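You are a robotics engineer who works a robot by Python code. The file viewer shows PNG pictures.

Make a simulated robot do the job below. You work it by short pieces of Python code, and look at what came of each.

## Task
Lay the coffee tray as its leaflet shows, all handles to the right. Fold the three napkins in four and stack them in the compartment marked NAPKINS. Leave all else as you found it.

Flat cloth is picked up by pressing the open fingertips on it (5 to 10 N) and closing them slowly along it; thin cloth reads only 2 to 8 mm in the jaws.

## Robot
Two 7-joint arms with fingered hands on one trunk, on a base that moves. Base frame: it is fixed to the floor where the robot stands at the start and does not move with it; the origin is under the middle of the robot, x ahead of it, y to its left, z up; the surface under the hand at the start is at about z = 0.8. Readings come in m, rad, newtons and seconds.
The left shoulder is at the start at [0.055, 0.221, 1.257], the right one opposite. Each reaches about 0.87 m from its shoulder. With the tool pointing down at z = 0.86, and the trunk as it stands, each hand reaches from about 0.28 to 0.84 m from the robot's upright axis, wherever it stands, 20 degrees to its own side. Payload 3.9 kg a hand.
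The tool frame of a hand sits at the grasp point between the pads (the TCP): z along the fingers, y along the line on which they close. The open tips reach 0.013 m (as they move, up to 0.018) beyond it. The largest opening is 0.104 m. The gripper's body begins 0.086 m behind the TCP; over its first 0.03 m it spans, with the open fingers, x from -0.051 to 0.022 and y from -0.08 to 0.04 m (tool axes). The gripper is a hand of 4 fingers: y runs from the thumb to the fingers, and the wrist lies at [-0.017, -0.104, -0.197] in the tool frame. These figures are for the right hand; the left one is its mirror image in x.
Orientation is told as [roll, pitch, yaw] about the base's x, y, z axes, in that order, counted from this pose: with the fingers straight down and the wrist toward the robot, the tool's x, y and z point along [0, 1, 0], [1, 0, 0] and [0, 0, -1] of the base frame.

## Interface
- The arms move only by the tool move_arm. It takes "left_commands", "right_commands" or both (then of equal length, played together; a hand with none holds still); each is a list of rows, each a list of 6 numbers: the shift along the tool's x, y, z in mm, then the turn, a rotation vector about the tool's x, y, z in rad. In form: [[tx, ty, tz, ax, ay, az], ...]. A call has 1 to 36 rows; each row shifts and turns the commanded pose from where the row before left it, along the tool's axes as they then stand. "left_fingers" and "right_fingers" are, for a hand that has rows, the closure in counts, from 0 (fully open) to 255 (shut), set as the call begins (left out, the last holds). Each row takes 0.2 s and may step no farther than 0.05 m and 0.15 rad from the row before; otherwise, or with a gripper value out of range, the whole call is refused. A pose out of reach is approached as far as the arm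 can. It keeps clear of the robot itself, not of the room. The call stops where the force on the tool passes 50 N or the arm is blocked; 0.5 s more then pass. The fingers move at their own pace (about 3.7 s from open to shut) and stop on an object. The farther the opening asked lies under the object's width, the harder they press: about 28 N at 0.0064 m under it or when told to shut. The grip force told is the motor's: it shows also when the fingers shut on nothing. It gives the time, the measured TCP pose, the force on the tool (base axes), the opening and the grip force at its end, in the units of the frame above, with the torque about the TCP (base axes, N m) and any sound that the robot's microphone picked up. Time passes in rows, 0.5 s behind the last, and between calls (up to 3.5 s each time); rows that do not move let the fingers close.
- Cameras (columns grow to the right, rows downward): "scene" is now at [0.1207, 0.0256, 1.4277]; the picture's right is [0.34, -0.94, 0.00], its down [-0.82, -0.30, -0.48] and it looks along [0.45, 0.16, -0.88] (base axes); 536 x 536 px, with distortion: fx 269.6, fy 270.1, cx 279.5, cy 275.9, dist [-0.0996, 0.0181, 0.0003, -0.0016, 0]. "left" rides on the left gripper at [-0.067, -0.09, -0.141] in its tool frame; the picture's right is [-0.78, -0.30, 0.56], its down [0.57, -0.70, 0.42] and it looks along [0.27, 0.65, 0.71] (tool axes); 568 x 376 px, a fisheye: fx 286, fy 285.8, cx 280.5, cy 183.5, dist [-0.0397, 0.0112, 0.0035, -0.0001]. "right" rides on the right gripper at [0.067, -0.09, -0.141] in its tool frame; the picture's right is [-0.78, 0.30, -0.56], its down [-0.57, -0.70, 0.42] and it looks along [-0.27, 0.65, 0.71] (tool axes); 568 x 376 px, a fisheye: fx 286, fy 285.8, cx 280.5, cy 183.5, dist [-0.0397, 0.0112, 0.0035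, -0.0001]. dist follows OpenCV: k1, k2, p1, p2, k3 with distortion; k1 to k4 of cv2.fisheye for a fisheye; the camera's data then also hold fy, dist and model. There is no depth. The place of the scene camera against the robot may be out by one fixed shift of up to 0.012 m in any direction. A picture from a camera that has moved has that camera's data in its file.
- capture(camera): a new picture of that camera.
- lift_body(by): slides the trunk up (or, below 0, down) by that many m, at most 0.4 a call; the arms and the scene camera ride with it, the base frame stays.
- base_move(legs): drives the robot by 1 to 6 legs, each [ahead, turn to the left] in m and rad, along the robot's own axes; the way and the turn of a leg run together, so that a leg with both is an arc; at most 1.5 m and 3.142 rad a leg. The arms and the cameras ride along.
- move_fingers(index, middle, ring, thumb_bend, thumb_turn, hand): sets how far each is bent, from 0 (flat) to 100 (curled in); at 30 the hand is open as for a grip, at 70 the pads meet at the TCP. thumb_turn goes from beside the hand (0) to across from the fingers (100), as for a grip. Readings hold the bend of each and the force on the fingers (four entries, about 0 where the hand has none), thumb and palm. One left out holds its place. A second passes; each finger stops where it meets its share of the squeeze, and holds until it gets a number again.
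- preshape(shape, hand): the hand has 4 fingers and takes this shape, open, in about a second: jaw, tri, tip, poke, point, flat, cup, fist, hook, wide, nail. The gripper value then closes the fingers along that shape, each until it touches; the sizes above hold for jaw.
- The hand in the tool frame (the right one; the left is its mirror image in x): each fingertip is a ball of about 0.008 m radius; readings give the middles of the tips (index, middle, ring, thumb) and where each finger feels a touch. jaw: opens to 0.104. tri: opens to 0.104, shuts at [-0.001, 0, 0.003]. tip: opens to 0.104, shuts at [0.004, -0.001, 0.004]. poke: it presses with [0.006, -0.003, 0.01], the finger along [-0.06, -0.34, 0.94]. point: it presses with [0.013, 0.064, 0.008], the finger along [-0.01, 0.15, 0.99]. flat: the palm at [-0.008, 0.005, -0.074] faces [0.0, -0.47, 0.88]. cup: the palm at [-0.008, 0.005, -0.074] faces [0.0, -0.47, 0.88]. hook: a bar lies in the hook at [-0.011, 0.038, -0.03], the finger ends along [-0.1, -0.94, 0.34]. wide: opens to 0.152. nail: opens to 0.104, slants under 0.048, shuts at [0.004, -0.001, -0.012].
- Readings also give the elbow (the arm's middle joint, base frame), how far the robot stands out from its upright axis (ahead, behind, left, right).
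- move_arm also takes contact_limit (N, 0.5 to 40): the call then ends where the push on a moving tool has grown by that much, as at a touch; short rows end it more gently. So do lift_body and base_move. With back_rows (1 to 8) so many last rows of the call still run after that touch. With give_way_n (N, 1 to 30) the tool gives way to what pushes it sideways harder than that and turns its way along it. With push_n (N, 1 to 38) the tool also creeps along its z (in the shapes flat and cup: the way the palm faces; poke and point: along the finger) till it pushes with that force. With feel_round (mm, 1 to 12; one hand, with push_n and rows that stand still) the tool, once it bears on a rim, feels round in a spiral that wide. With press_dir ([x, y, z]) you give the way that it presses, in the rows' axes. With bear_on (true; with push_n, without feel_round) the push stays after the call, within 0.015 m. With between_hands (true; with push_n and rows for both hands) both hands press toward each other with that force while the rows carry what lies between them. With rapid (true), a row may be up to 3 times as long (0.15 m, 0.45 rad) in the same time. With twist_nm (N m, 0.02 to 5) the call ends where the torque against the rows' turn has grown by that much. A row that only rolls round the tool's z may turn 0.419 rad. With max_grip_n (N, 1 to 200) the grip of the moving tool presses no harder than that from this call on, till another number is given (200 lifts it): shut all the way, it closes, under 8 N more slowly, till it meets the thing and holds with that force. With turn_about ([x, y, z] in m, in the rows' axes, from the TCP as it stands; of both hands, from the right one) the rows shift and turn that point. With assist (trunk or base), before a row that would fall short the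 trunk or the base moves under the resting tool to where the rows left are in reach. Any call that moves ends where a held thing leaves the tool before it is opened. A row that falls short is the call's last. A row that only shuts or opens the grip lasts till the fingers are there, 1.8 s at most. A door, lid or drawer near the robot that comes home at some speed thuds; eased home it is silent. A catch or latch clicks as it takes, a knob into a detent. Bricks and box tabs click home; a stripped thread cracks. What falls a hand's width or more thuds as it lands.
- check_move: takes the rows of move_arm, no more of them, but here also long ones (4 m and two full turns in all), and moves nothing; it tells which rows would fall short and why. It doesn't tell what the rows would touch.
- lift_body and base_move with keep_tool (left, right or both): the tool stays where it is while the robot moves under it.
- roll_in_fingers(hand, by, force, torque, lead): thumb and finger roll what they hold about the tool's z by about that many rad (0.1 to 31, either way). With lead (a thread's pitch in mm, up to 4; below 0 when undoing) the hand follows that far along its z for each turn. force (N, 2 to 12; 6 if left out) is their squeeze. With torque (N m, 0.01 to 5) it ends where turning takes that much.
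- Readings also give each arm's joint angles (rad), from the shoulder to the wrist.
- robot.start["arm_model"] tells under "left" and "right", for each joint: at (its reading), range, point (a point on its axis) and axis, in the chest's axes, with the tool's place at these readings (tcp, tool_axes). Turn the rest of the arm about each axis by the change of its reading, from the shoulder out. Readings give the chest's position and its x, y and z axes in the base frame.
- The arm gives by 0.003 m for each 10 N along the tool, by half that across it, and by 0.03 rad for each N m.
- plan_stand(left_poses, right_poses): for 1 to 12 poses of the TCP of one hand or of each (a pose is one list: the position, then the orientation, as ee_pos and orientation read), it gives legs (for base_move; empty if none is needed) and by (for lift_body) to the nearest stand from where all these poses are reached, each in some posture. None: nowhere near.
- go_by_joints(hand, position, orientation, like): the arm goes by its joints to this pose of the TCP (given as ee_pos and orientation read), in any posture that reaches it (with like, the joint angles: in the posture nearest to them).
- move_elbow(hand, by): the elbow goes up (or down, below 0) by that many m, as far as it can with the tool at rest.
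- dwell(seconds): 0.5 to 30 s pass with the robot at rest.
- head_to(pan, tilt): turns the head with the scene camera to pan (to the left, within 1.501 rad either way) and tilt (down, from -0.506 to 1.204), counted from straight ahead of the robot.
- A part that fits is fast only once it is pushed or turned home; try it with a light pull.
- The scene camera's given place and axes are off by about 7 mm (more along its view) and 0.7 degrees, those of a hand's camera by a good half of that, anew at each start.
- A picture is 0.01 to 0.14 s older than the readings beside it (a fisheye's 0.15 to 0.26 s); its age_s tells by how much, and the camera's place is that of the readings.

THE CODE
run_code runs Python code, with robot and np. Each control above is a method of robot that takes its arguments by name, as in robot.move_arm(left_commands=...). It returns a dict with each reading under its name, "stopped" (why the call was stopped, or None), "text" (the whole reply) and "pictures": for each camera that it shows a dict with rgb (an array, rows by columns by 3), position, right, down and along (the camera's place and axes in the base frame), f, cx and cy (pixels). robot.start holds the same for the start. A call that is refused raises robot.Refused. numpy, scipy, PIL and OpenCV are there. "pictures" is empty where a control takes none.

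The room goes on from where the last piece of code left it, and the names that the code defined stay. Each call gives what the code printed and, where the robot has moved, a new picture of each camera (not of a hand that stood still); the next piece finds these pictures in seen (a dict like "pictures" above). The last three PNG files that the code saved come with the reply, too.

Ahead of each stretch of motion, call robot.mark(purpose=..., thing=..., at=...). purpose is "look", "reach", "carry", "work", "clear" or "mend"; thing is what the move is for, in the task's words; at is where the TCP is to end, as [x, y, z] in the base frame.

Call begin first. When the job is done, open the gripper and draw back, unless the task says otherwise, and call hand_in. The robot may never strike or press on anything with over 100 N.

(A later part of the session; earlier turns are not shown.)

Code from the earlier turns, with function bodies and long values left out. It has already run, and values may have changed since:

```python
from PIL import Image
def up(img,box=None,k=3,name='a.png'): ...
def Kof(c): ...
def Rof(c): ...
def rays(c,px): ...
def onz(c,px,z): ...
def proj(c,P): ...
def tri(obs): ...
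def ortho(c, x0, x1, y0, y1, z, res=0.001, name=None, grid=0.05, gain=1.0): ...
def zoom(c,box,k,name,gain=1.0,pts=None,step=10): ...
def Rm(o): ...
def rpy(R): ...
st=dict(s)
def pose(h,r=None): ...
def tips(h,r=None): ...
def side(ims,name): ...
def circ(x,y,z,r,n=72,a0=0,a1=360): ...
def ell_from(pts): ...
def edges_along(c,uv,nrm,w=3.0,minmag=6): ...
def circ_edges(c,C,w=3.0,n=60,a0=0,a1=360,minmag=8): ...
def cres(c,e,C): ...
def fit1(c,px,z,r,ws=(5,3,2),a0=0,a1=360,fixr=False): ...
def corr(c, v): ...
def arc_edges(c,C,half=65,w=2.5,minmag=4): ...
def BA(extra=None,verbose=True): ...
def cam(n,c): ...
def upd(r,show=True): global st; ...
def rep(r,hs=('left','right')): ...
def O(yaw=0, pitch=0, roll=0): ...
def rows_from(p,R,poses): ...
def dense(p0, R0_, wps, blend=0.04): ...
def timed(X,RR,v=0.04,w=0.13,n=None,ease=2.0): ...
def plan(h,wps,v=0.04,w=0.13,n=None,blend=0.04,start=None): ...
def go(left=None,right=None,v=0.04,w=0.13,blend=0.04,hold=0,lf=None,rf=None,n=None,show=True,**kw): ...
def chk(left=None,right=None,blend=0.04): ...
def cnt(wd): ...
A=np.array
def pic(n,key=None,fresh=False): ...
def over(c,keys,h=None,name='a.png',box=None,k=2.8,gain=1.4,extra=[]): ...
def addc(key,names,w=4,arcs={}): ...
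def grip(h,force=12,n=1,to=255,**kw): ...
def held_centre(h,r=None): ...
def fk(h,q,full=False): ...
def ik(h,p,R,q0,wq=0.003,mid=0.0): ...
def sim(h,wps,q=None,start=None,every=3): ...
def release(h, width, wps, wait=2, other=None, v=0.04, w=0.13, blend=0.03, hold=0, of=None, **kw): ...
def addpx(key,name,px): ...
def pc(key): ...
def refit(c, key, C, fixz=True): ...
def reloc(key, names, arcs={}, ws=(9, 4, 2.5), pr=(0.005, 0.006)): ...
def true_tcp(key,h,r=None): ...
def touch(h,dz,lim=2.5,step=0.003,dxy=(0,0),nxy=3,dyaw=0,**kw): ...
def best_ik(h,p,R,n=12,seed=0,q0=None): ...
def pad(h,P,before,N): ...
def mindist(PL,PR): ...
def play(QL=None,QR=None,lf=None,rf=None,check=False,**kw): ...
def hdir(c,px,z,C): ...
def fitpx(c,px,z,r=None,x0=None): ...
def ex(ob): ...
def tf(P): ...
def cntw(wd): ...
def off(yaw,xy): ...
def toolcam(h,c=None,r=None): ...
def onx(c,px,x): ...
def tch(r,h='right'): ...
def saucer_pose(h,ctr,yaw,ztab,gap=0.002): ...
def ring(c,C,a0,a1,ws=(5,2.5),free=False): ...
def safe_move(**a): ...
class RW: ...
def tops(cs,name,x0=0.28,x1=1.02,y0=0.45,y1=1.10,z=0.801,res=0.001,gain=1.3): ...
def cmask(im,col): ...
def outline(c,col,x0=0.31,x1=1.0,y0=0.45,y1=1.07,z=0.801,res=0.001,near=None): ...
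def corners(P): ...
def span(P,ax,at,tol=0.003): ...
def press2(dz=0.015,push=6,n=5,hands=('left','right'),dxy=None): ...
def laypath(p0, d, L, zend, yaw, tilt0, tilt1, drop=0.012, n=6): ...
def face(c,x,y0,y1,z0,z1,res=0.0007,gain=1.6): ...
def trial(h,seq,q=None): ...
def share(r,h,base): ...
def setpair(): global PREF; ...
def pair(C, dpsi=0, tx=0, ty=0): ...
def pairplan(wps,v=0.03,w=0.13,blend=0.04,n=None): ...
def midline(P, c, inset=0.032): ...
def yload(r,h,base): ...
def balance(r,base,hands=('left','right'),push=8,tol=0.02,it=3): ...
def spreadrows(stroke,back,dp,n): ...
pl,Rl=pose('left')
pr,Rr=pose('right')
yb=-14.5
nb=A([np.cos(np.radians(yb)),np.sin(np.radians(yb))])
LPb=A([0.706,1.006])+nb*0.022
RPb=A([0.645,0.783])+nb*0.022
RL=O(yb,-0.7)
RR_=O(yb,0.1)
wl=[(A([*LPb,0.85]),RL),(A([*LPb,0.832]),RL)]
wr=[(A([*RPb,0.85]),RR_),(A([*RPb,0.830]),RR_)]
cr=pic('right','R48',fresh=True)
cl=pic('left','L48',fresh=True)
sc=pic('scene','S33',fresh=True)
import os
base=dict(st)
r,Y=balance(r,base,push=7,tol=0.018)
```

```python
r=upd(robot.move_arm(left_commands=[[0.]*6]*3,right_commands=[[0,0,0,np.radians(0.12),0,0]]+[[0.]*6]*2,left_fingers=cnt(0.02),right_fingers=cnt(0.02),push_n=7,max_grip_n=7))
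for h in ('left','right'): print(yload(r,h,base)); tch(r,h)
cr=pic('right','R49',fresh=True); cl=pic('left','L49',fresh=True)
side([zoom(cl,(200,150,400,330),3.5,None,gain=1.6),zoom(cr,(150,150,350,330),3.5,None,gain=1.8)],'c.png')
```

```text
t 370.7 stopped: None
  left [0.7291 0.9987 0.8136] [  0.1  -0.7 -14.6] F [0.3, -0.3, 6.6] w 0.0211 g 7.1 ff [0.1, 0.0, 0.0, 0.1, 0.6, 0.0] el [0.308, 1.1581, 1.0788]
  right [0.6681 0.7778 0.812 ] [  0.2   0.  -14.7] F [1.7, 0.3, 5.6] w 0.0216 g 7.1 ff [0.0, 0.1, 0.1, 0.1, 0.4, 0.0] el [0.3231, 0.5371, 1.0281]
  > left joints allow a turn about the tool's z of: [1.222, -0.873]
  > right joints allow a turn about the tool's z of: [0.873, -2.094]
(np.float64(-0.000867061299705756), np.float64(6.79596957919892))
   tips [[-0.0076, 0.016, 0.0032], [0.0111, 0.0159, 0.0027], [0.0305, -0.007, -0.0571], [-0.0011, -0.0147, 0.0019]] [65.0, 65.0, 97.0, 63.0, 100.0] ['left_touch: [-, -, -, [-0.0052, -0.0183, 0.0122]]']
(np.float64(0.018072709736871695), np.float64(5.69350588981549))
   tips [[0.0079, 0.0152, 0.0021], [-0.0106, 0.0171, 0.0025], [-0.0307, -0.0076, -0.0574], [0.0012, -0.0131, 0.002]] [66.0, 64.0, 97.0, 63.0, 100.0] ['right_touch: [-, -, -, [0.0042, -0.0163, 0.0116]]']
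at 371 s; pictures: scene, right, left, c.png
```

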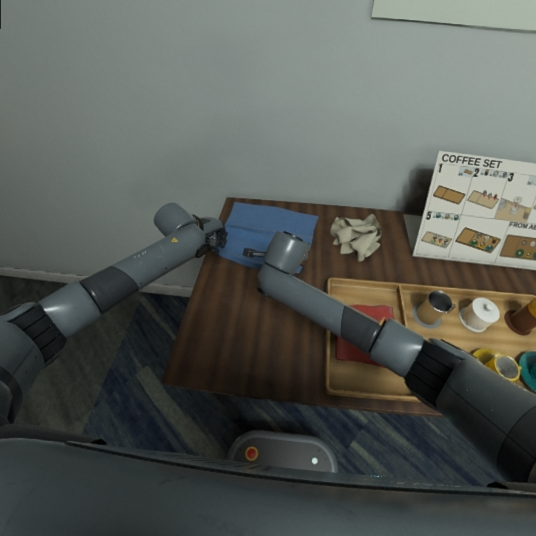

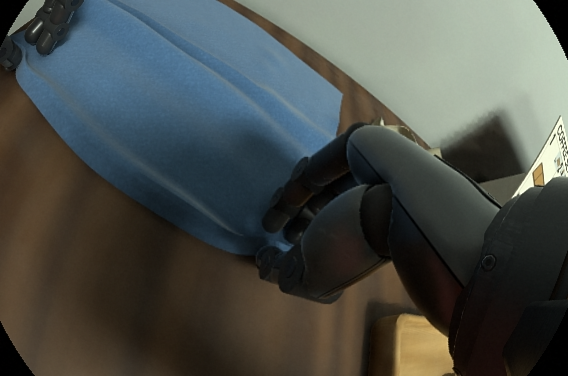

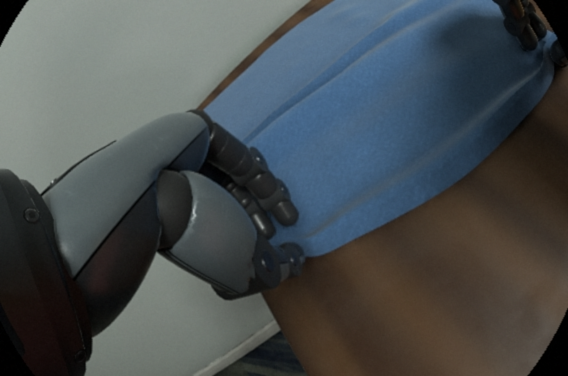

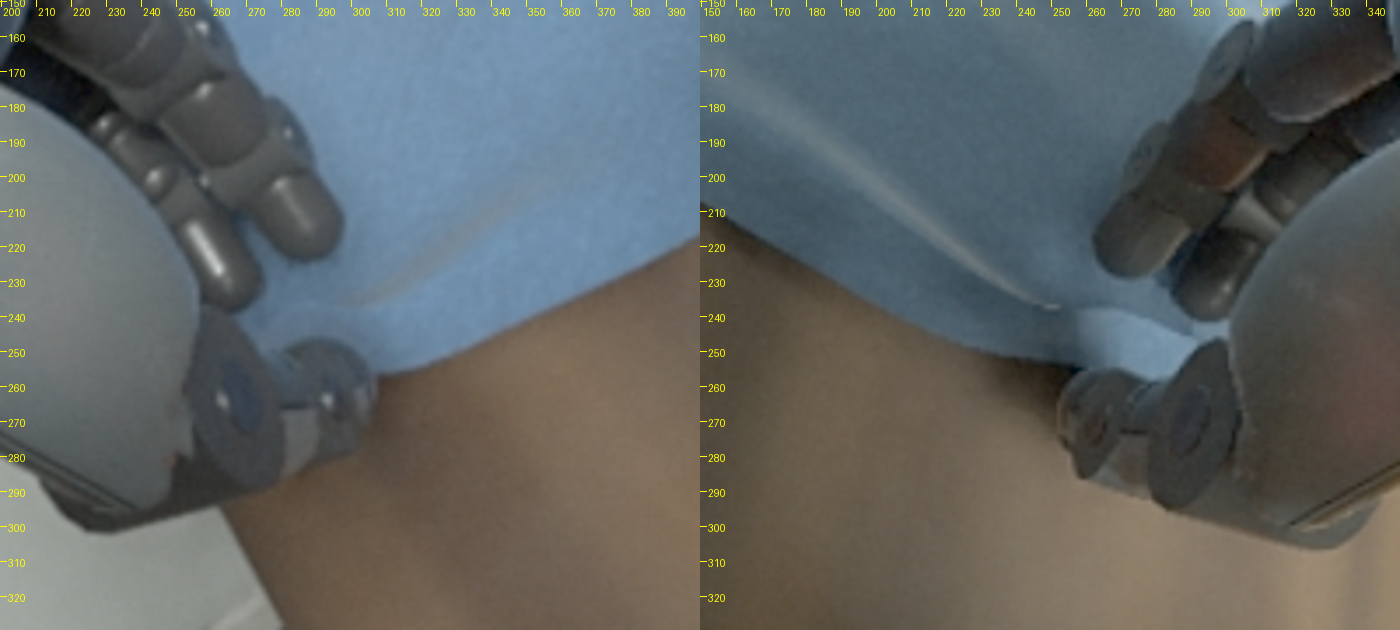

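```python
r=upd(robot.move_arm(left_commands=[[0.]*6]*4,right_commands=[[0.]*6]*4,left_fingers=255,right_fingers=255,push_n=6,max_grip_n=15))
for h in ('left','right'): tch(r,h)
cr=pic('right','R50',fresh=True); cl=pic('left','L50',fresh=True); sc=pic('scene','S34',fresh=True)
side([zoom(cl,(200,150,400,330),3.5,None,gain=1.6),zoom(cr,(150,150,350,330),3.5,None,gain=1.8)],'c.png')
```

```text
t 373.5 stopped: None
  left [0.7293 0.9987 0.8135] [  0.1  -0.8 -14.6] F [-0.1, -1.1, 6.0] w 0.0061 g 15.0 ff [0.0, 0.0, 0.0, 0.1, 0.1, 0.0] el [0.308, 1.1581, 1.0788]
  right [0.6683 0.7777 0.8121] [  0.3  -0.2 -14.6] F [0.8, 0.5, 7.8] w 0.0065 g 15.0 ff [0.0, 0.1, 0.1, 0.0, 0.0, 0.0] el [0.3231, 0.5371, 1.0281]
  > left joints allow a turn about the tool's z of: [1.222, -0.873]
  > right joints allow a turn about the tool's z of: [0.873, -2.094]
   tips [[-0.0067, 0.0075, 0.003], [0.0113, 0.0056, 0.0025], [0.0294, -0.0051, -0.0636], [0.0003, -0.0042, 0.0003]] [70.0, 71.0, 100.0, 68.0, 100.0] []
   tips [[0.0075, 0.0083, 0.0032], [-0.0103, 0.0066, 0.0023], [-0.03, -0.0054, -0.0636], [-0.0002, -0.0043, -0.0003]] [70.0, 71.0, 100.0, 68.0, 100.0] []
at 374 s; pictures: scene, right, left, c.png
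```

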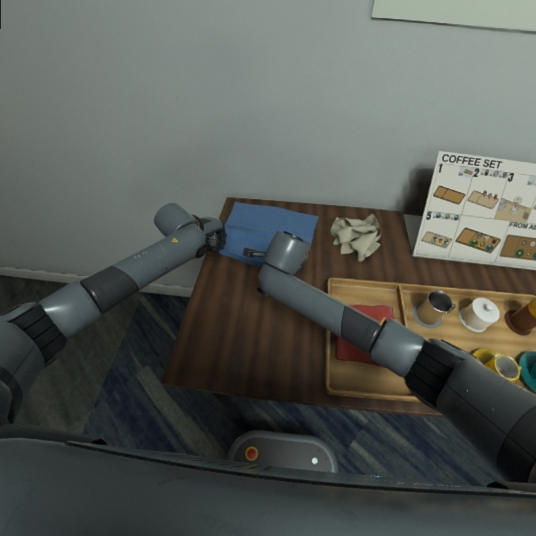

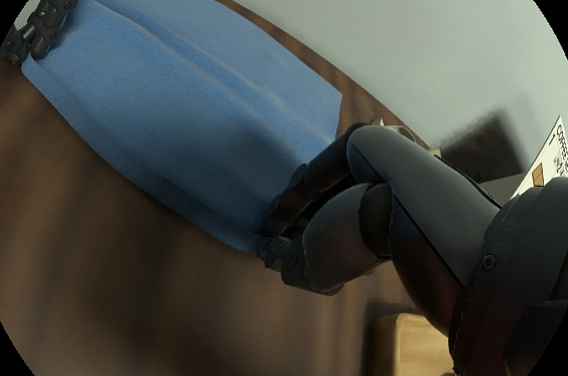

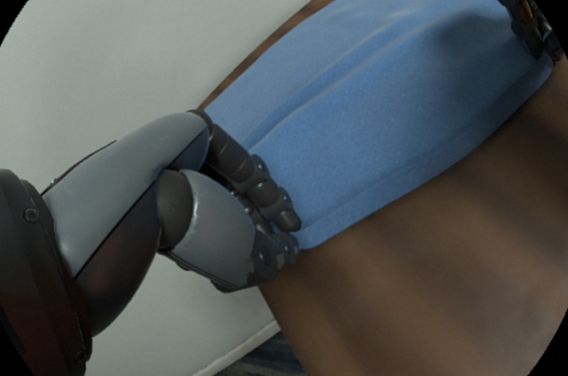

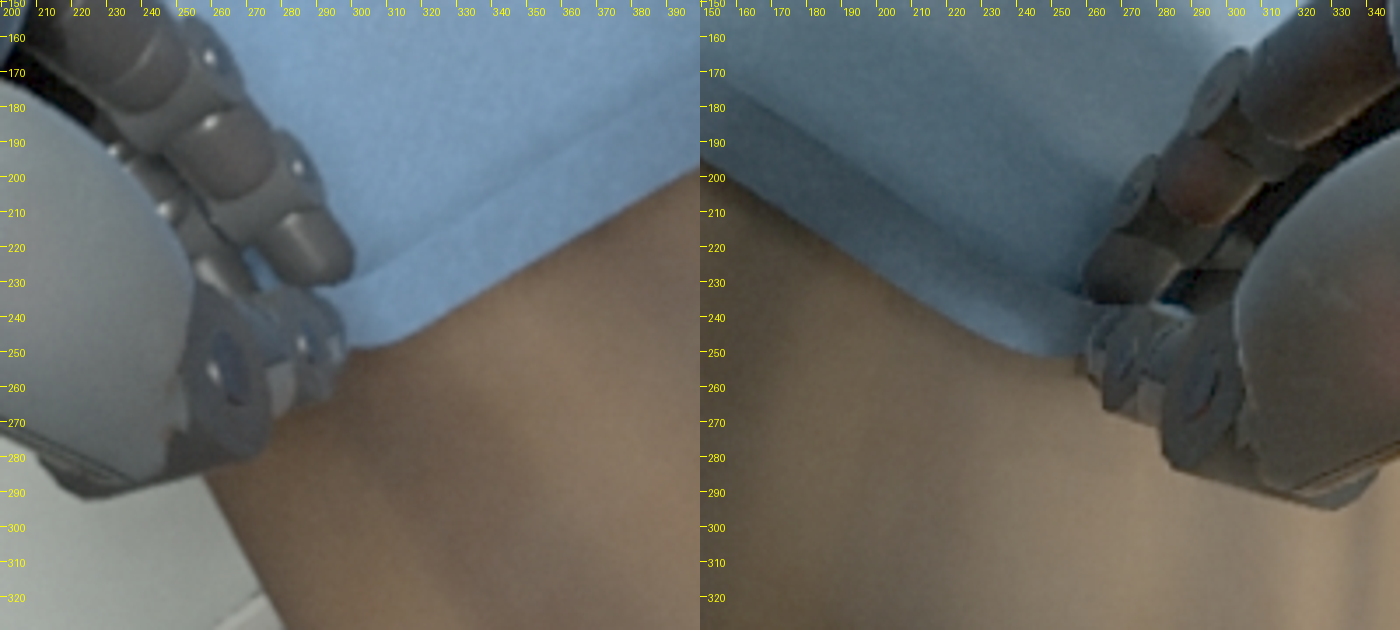

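```python
robot.mark(purpose='work',thing='blue napkin',at=[0.49,0.865,1.02])
C=setpair()
W=[(C+[-0.012,0,0.06],1,0),(A([0.645,0.878,0.97]),7,-10),(A([0.57,0.868,1.025]),12,-20),(A([0.50,0.865,1.025]),13.4,-22)]
QL,QR=pairplan(W,v=0.024,blend=0.04)
print(len(QL),np.degrees(rpy(QL[-1][1])),np.degrees(rpy(QR[-1][1])),QL[-1][0],QR[-1][0])
play(QL,QR,check=True)
for h,Q in (('left',QL),('right',QR)):
    q=A(st[h+'_joint angles'])
    for p,R in Q: q,e=ik(h,p,R,q,mid=.003)
    print(q.round(2),e,fk(h,q,True)[2][3].round(2))
```

```text
16 [ -0.191  -22.7997  -1.2828] [ -0.0178 -22.2268  -1.2861] [0.5041 0.9796 1.0257] [0.4959 0.7504 1.0243]
left hand would fall short: row 14, 15, 16 (row 14: joint 4 at its end (1 is at the shoulder); short by 0.021 m and 0.017 rad; the last pose is in reach with the trunk moved by 0.05 m; with assist the robot looks for a place from which the rows are in reach)
left fingertips at the last pose, as now bent (base frame): [[0.513, 0.973, 1.022], [0.511, 0.991, 1.022], [0.476, 1.011, 1.079], [0.5, 0.98, 1.02]]
right fingertips at the last pose, as now bent (base frame): [[0.506, 0.757, 1.021], [0.505, 0.739, 1.022], [0.469, 0.721, 1.079], [0.493, 0.75, 1.019]]
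[-0.38 -0.4  -0.34  2.51 -0.41 -1.19 -0.21] 0.028471919631638976 [0.08 0.86 1.  ]
[ 0.07  0.21 -1.02  2.29 -0.7  -1.55  0.88] 3.911093365085106e-05 [0.17 0.51 0.97]
at 374 s; pictures: scene
```

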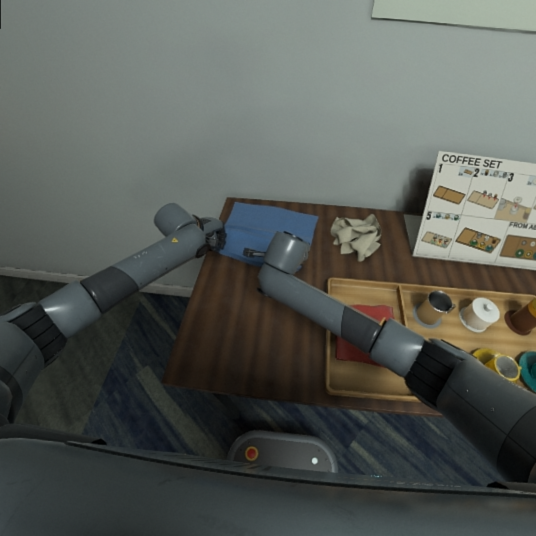

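```python
W=[(C+[-0.012,0,0.06],1,0),(A([0.65,0.878,0.97]),7,-6),(A([0.585,0.868,1.022]),12,-10),(A([0.525,0.865,1.018]),13.4,-8)]
QL,QR=pairplan(W,v=0.024,blend=0.04)
rr=play(QL,QR,check=True)
for h,Q in (('left',QL),('right',QR)):
    q=A(st[h+'_joint angles'])
    for p,R in Q: q,e=ik(h,p,R,q,mid=.003)
    print(q.round(2),e,fk(h,q,True)[2][3].round(2))
if 'every row' in rr['text']:
    r=play(QL,QR)
    cr=pic('right','R51',fresh=True); cl=pic('left','L51',fresh=True); sc=pic('scene','S35',fresh=True)
    tops([sc,cl,cr],'a.png',x0=0.45,x1=0.85,y0=0.67,y1=1.06,res=0.00075,gain=1.5,z=0.801)
```

```text
every row is in reach
left fingertips at the last pose, as now bent (base frame): [[0.537, 0.973, 1.013], [0.536, 0.991, 1.014], [0.515, 1.01, 1.077], [0.524, 0.98, 1.014]]
right fingertips at the last pose, as now bent (base frame): [[0.531, 0.757, 1.012], [0.529, 0.739, 1.013], [0.508, 0.72, 1.077], [0.517, 0.75, 1.013]]
[-0.11  0.29 -0.23  2.51  0.01 -1.57  0.35] 0.00022400690937669378 [0.14 1.06 0.97]
[ 0.57  0.5  -1.04  2.3  -0.   -1.82  1.26] 5.80646313680483e-05 [0.31 0.44 1.04]
t 377.3 stopped: None
  left [0.5296 0.98   1.0152] [-0.2 -8.5 -1. ] F [0.3, -0.4, 0.4] w 0.0058 g 15.0 ff [0.1, 0.0, 0.0, 0.1, 0.0, 0.0] el [0.137, 1.0469, 0.969]
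  right [0.5224 0.7499 1.0149] [ 0.1 -7.4 -1. ] F [0.5, -0.3, -0.2] w 0.0025 g 15.2 ff [0.0, 0.0, 0.0, 0.1, 0.0, 0.1] el [0.2919, 0.451, 1.0239]
  > left joints allow a turn about the tool's z of: [4.363, -0.698]
  > right joints allow a turn about the tool's z of: [0.524, -4.712]
at 378 s; pictures: scene, right, left, a.png
```

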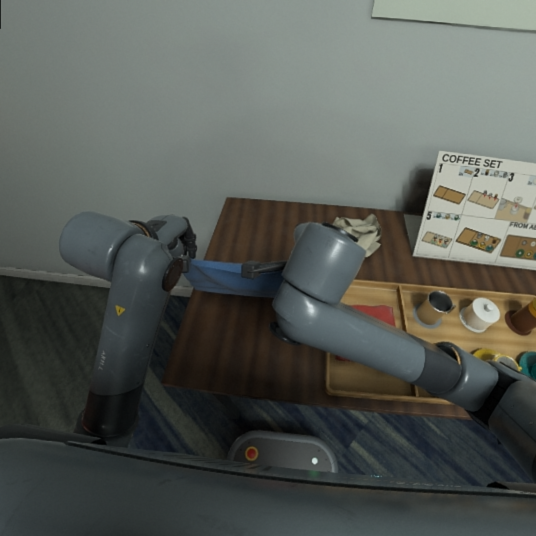

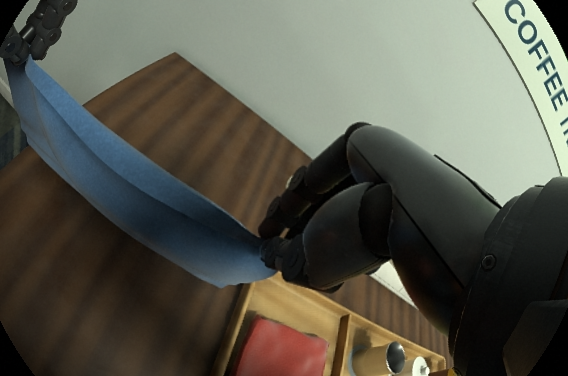

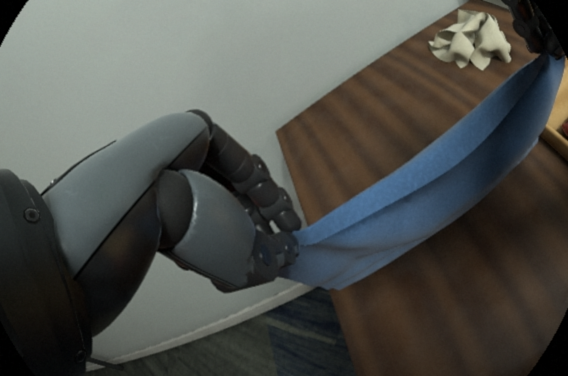

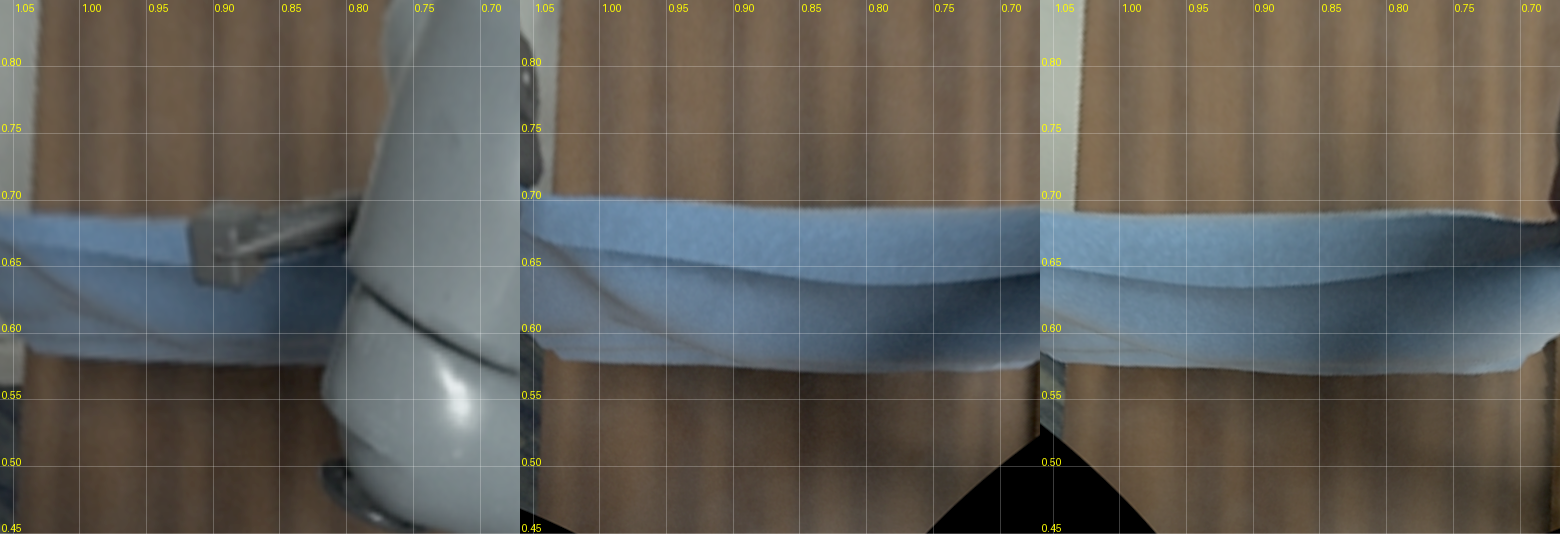

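```python
W=[(A([0.505,0.865,0.985]),13.4,-4),(A([0.495,0.865,0.942]),13.4,3)]
QL,QR=pairplan(W,v=0.02,blend=0.02)
r=play(QL,QR)
cr=pic('right','R52',fresh=True); cl=pic('left','L52',fresh=True); sc=pic('scene','S36',fresh=True)
tops([sc,cl,cr],'a.png',x0=0.45,x1=0.75,y0=0.67,y1=1.06,res=0.00075,gain=1.5,z=0.801)
```

```text
t 379.5 stopped: None
  left [0.4993 0.9796 0.9421] [ 0.3  2.  -1.4] F [0.0, -0.1, 0.1] w 0.0058 g 15.4 ff [0.0, 0.0, 0.1, 0.1, 0.0, 0.0] el [0.1038, 1.0411, 0.9691]
  right [0.4912 0.7506 0.9405] [ 0.2  2.6 -1.4] F [0.5, -0.5, 0.1] w 0.0025 g 14.9 ff [0.0, 0.0, 0.0, 0.1, 0.0, 0.0] el [0.2569, 0.447, 1.0059]
  > left joints allow a turn about the tool's z of: [4.363, -0.698]
  > right joints allow a turn about the tool's z of: [0.349, -4.712]
at 380 s; pictures: scene, right, left, a.png
```

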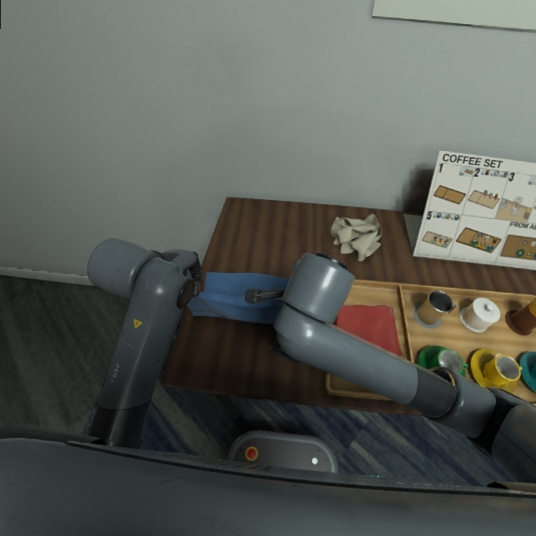

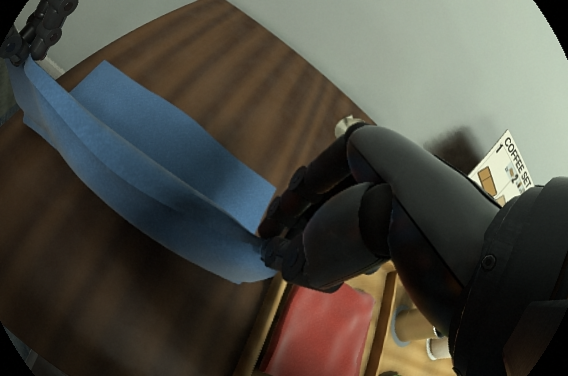

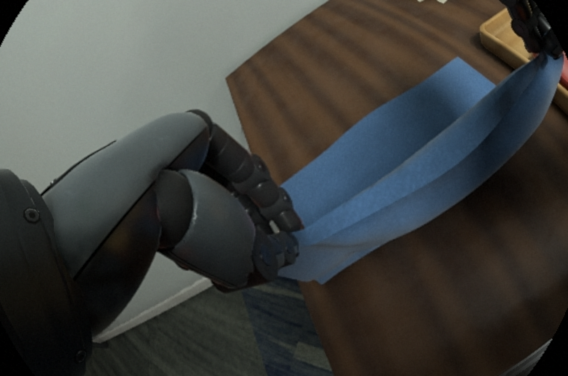

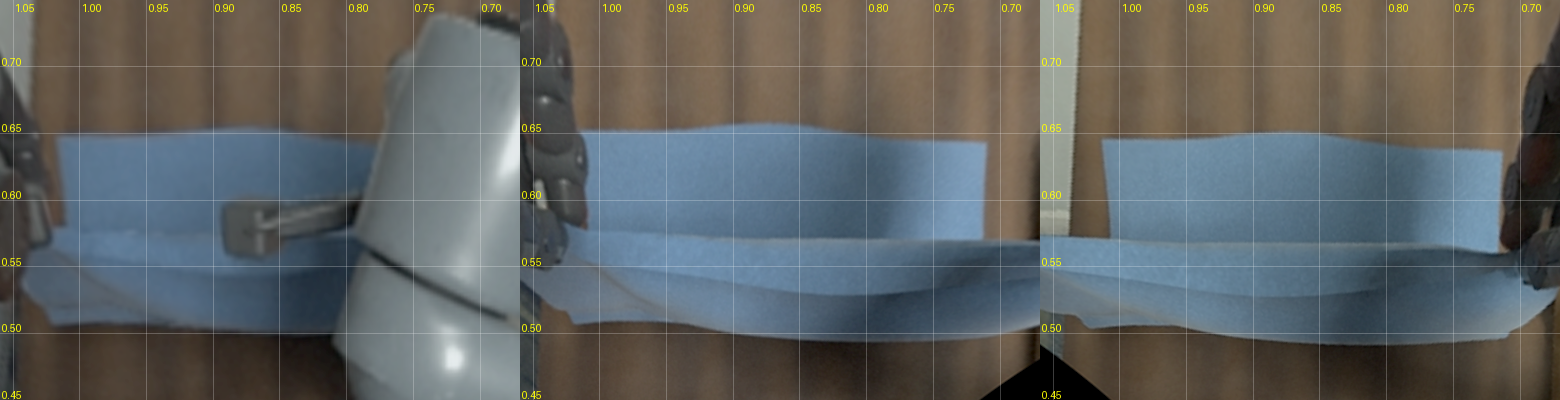

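```python
W=[(A([0.53,0.8645,0.917]),13.2,10),(A([0.565,0.864,0.884]),13.1,18),(A([0.597,0.8637,0.849]),13.0,24),(A([0.618,0.8635,0.824]),13.0,28)]
QL,QR=pairplan(W,v=0.015,blend=0.02)
r=play(QL,QR)
cr=pic('right','R53',fresh=True); cl=pic('left','L53',fresh=True); sc=pic('scene','S37',fresh=True)
tops([sc,cl,cr],'a.png',x0=0.45,x1=0.75,y0=0.67,y1=1.06,res=0.00075,gain=1.5,z=0.802)
```

```text
t 382.8 stopped: None
  left [0.6231 0.9791 0.824 ] [ 0.7 27.3 -1.3] F [-0.3, 0.1, 0.3] w 0.0058 g 15.5 ff [0.0, 0.0, 0.1, 0.0, 0.0, 0.0] el [0.278, 1.0411, 0.9979]
  right [0.6128 0.7501 0.8233] [ 0.9 27.7 -1.2] F [0.7, -0.8, 0.5] w 0.0025 g 15.1 ff [0.0, 0.0, 0.0, 0.1, 0.1, 0.0] el [0.3349, 0.5151, 1.0388]
  > left joints allow a turn about the tool's z of: [1.571, -0.698]
  > right joints allow a turn about the tool's z of: [1.047, -1.571]
at 383 s; pictures: scene, right, left, a.png
```

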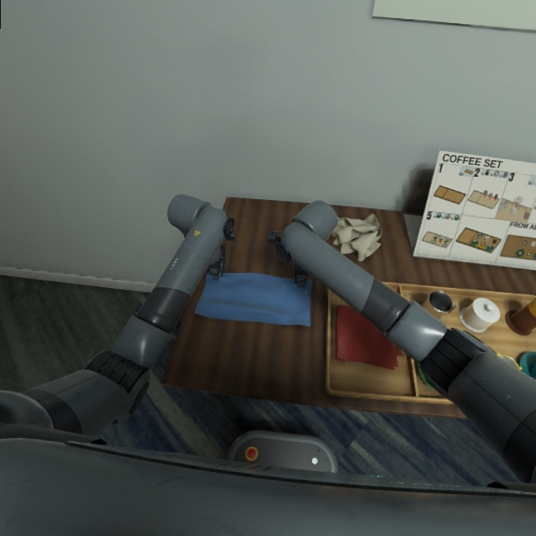

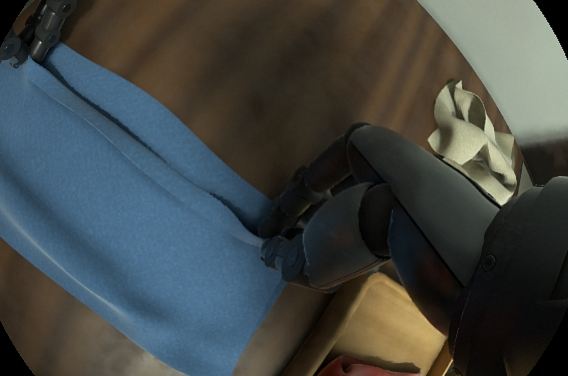

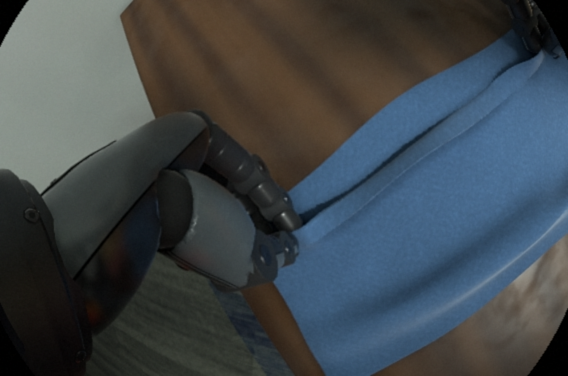

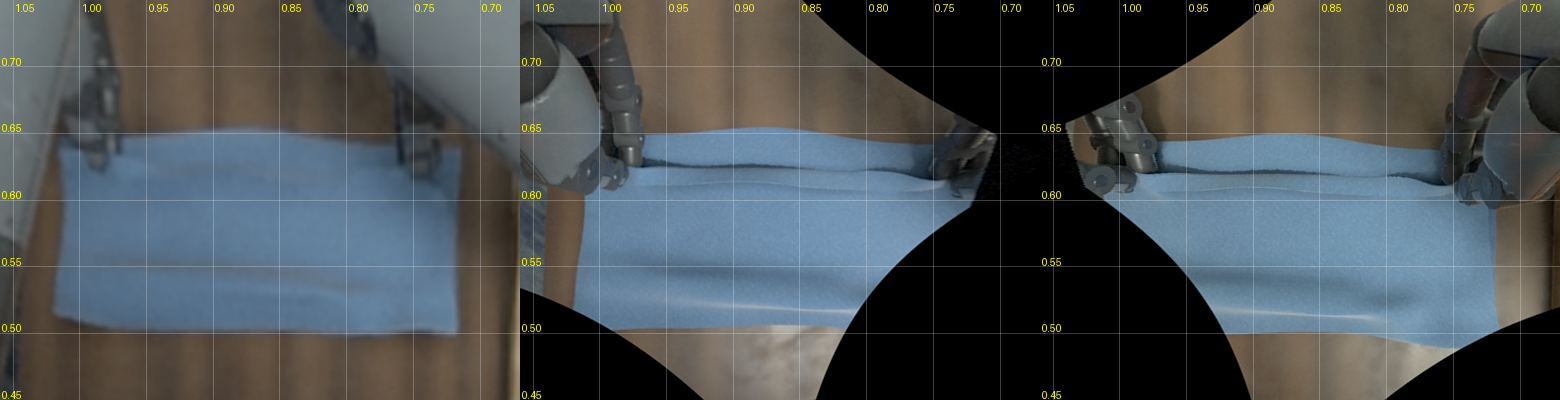

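```python
C=setpair()
Q0=[pair(C+[0.0015*i,0,0.001*i]) for i in (1,2,3)]
W=[(C+[0.012,0,0.005],0,-4),(C+[0.03,0,0.007],0,-12),(C+[0.045,0,0.02],0,-18),(C+[0.045,0,0.05],0,-22)]
QL,QR=pairplan(W,v=0.012,blend=0.01)
QL=[q[0] for q in Q0]+QL[1:]; QR=[q[1] for q in Q0]+QR[1:]
print(len(QL),[q[0].round(3) for q in QL])
r=play(QL,QR,lf=cnt(0.03),rf=cnt(0.03))
cr=pic('right','R54',fresh=True); cl=pic('left','L54',fresh=True); sc=pic('scene','S38',fresh=True)
tops([sc,cl,cr],'a.png',x0=0.45,x1=0.75,y0=0.67,y1=1.06,res=0.00075,gain=1.5,z=0.802)
```

```text
11 [array([0.625, 0.979, 0.825]), array([0.626, 0.979, 0.826]), array([0.628, 0.979, 0.827]), array([0.634, 0.979, 0.828]), array([0.645, 0.979, 0.83 ]), array([0.656, 0.979, 0.833]), array([0.664, 0.979, 0.841]), array([0.668, 0.979, 0.851]), array([0.668, 0.979, 0.863]), array([0.668, 0.979, 0.871]), array([0.668, 0.979, 0.874])]
t 385.4 stopped: None
  left [0.6675 0.9789 0.875 ] [ 0.3  5.5 -1.5] F [0.1, -0.2, 0.0] w 0.031 g 0.1 ff [0.0, 0.1, 0.1, 0.0, 0.1, 0.1] el [0.2509, 1.05, 0.9891]
  right [0.658  0.7492 0.8735] [ 0.6  5.8 -1.4] F [0.4, -0.7, 0.0] w 0.0309 g 0.0 ff [0.0, 0.0, 0.1, 0.0, 0.0, 0.0] el [0.327, 0.4889, 1.0379]
  > left joints allow a turn about the tool's z of: [2.269, -0.698]
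  > right joints allow a turn about the tool's z of: [1.047, -2.094]
at 385 s; pictures: scene, right, left, a.png
```

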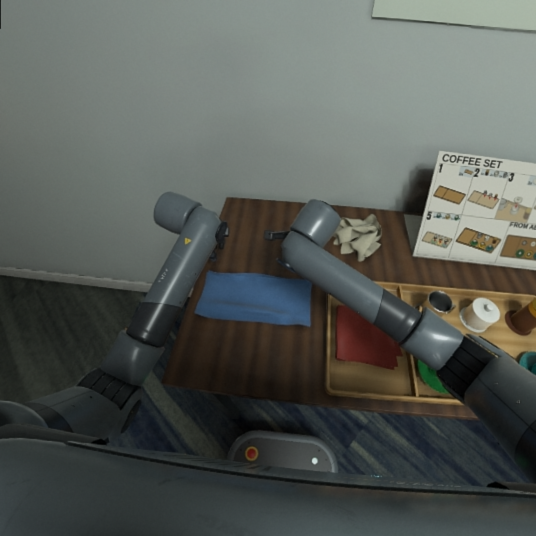

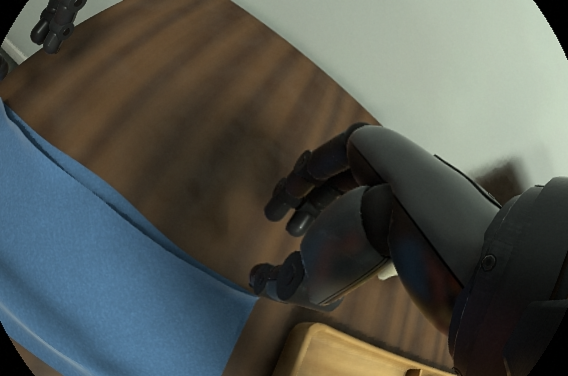

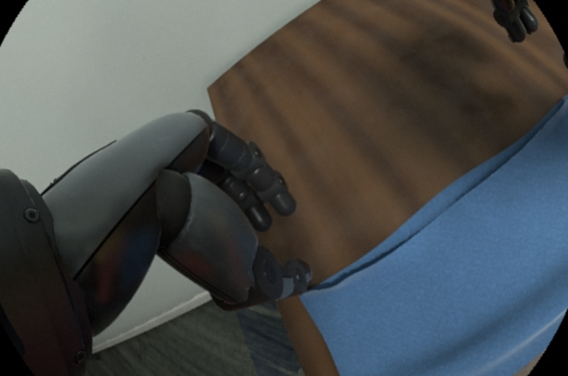

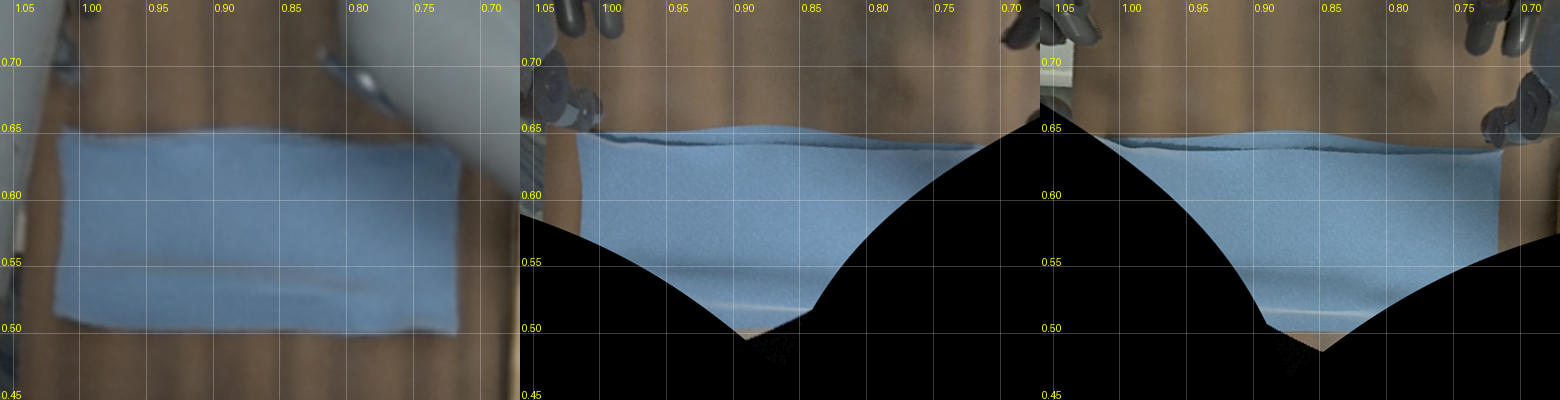

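```python
robot.mark(purpose='reach',thing='blue napkin, second fold',at=[0.571,0.866,0.815])
wl=[(A([0.60,0.975,0.885]),O(-40,2)),(A([0.53,0.93,0.88]),O(-86,-0.5)),(A([0.524,0.872,0.86]),O(-92,-0.6)),(A([0.524,0.865,0.836]),O(-92,-0.6))]
wr=[(A([0.645,0.755,0.885]),O(38,2)),(A([0.622,0.80,0.88]),O(83,0)),(A([0.617,0.86,0.86]),O(88,-0.2)),(A([0.617,0.867,0.836]),O(88,-0.2))]
rr=chk(left=wl,right=wr,blend=0.025)
if 'every row' in rr['text']:
    r=go(left=wl,right=wr,lf=cnt(0.045),rf=cnt(0.045),blend=0.025)
    cr=pic('right','R55',fresh=True); cl=pic('left','L55',fresh=True); sc=pic('scene','S39',fresh=True)
    tops([sc,cl,cr],'a.png',x0=0.45,x1=0.72,y0=0.68,y1=1.06,res=0.00075,gain=1.5,z=0.803)
```

```text
16 every row is in reach
left fingertips at the last pose, as now bent (base frame): [[0.515, 0.842, 0.832], [0.535, 0.841, 0.832], [0.554, 0.871, 0.889], [0.525, 0.889, 0.833]]
right fingertips at the last pose, as now bent (base frame): [[0.609, 0.89, 0.831], [0.629, 0.89, 0.831], [0.647, 0.859, 0.889], [0.616, 0.843, 0.832]]
t 389.1 stopped: None
  left [0.524  0.8642 0.8353] [  0.2  -0.7 -91.6] F [-0.3, 0.2, 0.1] w 0.0439 g 0.0 ff [0.0, 0.1, 0.1, 0.1, 0.0, 0.0] el [0.2219, 1.1108, 1.0001]
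  right [0.6168 0.867  0.8357] [-0.1  0.  87.9] F [0.4, -0.9, 0.1] w 0.0442 g 0.1 ff [0.1, 0.0, 0.0, 0.0, 0.0, 0.0] el [0.381, 0.5179, 1.087]
  > left joints allow a turn about the tool's z of: [1.047, -1.745]
  > right joints allow a turn about the tool's z of: [1.396, -0.698]
at 389 s; pictures: scene, right, left, a.png
```

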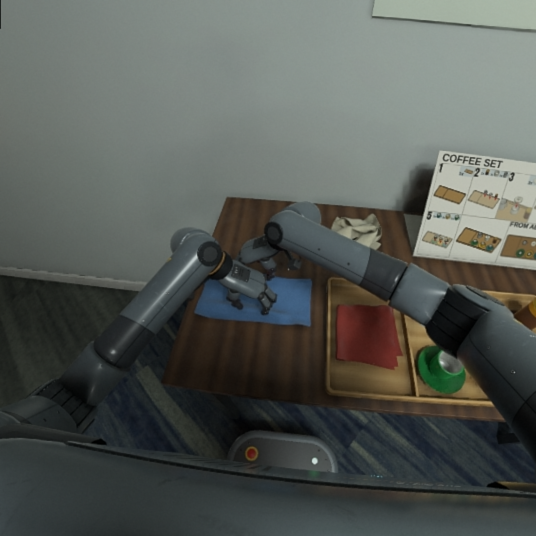

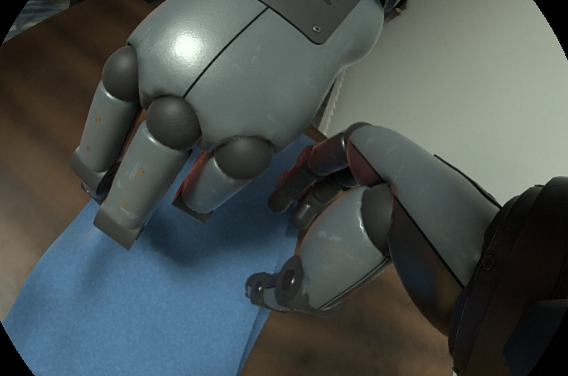

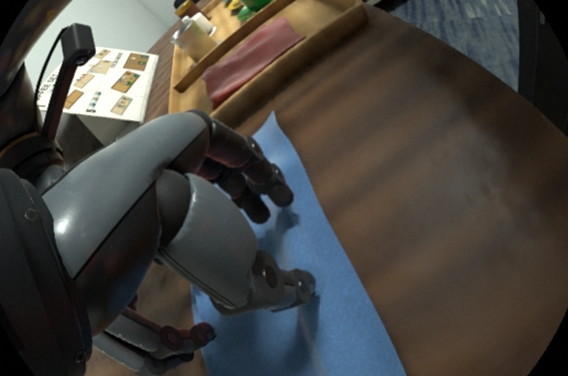

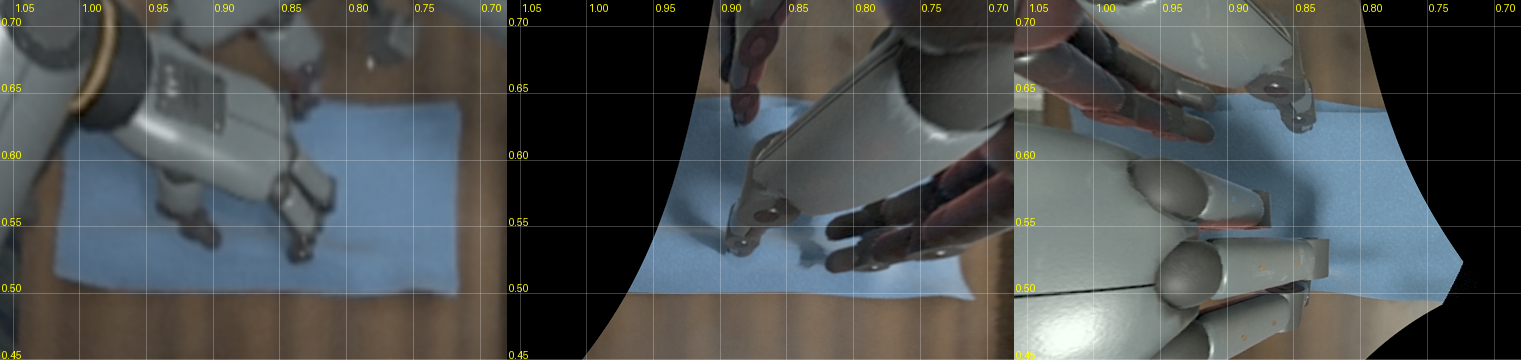

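```python
base=dict(st)
r=press2(dz=0.015,push=8,n=5)
r,Y=balance(r,base,push=8,tol=0.02)
if all(abs(y)<0.022 for y,f in Y.values()):
    r=upd(robot.move_arm(left_commands=[[0.]*6]*3,right_commands=[[0.]*6]*3,left_fingers=cnt(0.028),right_fingers=cnt(0.028),push_n=8,max_grip_n=7))
    for h in ('left','right'): print(yload(r,h,base)); tch(r,h)
cr=pic('right','R56',fresh=True); cl=pic('left','L56',fresh=True); sc=pic('scene','S40',fresh=True)
tops([sc,cl,cr],'a.png',x0=0.45,x1=0.72,y0=0.68,y1=1.06,res=0.00075,gain=1.5,z=0.803)
side([zoom(cl,(200,150,400,330),3.5,None,gain=1.6),zoom(cr,(150,150,350,330),3.5,None,gain=1.8)],'c.png')
```

```text
t 390.7 stopped: None
  left [0.5242 0.8638 0.8146] [  0.5  -0.4 -91.6] F [0.0, 0.3, 8.2] w 0.0442 g 0.1 ff [0.0, 0.1, 0.0, 0.0, 0.5, 0.0] el [0.22, 1.109, 0.999]
  right [0.6169 0.8675 0.8143] [-0.4 -0.5 87.9] F [0.7, -1.7, 8.0] w 0.0438 g 0.2 ff [0.0, 0.1, 0.1, 0.0, 0.1, 0.0] el [0.377, 0.5259, 1.0821]
  > left joints allow a turn about the tool's z of: [1.047, -1.571]
  > right joints allow a turn about the tool's z of: [1.396, -0.524]
   tips [[-0.0105, 0.03, 0.004], [0.0108, 0.0296, 0.004], [0.0302, -0.0072, -0.0542], [0.0001, -0.0315, 0.0032]] [53.0, 53.0, 95.0, 54.0, 100.0] ['left_touch: [-, -, -, [-0.0041, -0.0351, 0.0133]]']
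   tips [[0.0086, 0.0304, 0.0041], [-0.0116, 0.0297, 0.0046], [-0.03, -0.0071, -0.0544], [-0.0001, -0.0307, 0.0035]] [53.0, 53.0, 95.0, 52.0, 100.0] []
{'left': (np.float64(-0.0295), np.float64(8.1)), 'right': (np.float64(0.0212), np.float64(7.9))}
{'left': (np.float64(0.0037), np.float64(8.0)), 'right': (np.float64(-0.0012), np.float64(8.0))}
t 394.0 stopped: None
  left [0.5238 0.8627 0.8134] [  0.5  -0.7 -91.6] F [0.6, -2.2, 8.0] w 0.0221 g 1.5 ff [0.0, 0.0, 0.1, 0.0, 1.0, 0.0] el [0.22, 1.1079, 0.9982]
  right [0.616  0.8686 0.8133] [-0.1 -0.6 87.9] F [0.6, 0.4, 8.3] w 0.0238 g 1.2 ff [0.0, 0.0, 0.0, 0.0, 0.1, 0.0] el [0.377, 0.5269, 1.0809]
  > left joints allow a turn about the tool's z of: [1.047, -1.571]
  > right joints allow a turn about the tool's z of: [1.396, -0.524]
(np.float64(-0.009970095452522176), np.float64(7.861923352464742))
   tips [[-0.0081, 0.0169, 0.0029], [0.0107, 0.0165, 0.0032], [0.0295, -0.0055, -0.0616], [-0.0002, -0.015, 0.002]] [64.0, 64.0, 100.0, 61.0, 100.0] ['left_touch: [-, -, -, [-0.0037, -0.0189, 0.0119]]']
(np.float64(0.0028452603028780617), np.float64(8.186204991706681))
   tips [[0.0079, 0.0187, 0.0033], [-0.0103, 0.0162, 0.002], [-0.0295, -0.0063, -0.0609], [0.001, -0.0168, 0.0022]] [62.0, 64.0, 100.0, 61.0, 100.0] []
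at 394 s; pictures: scene, right, left, a.png, c.png
```

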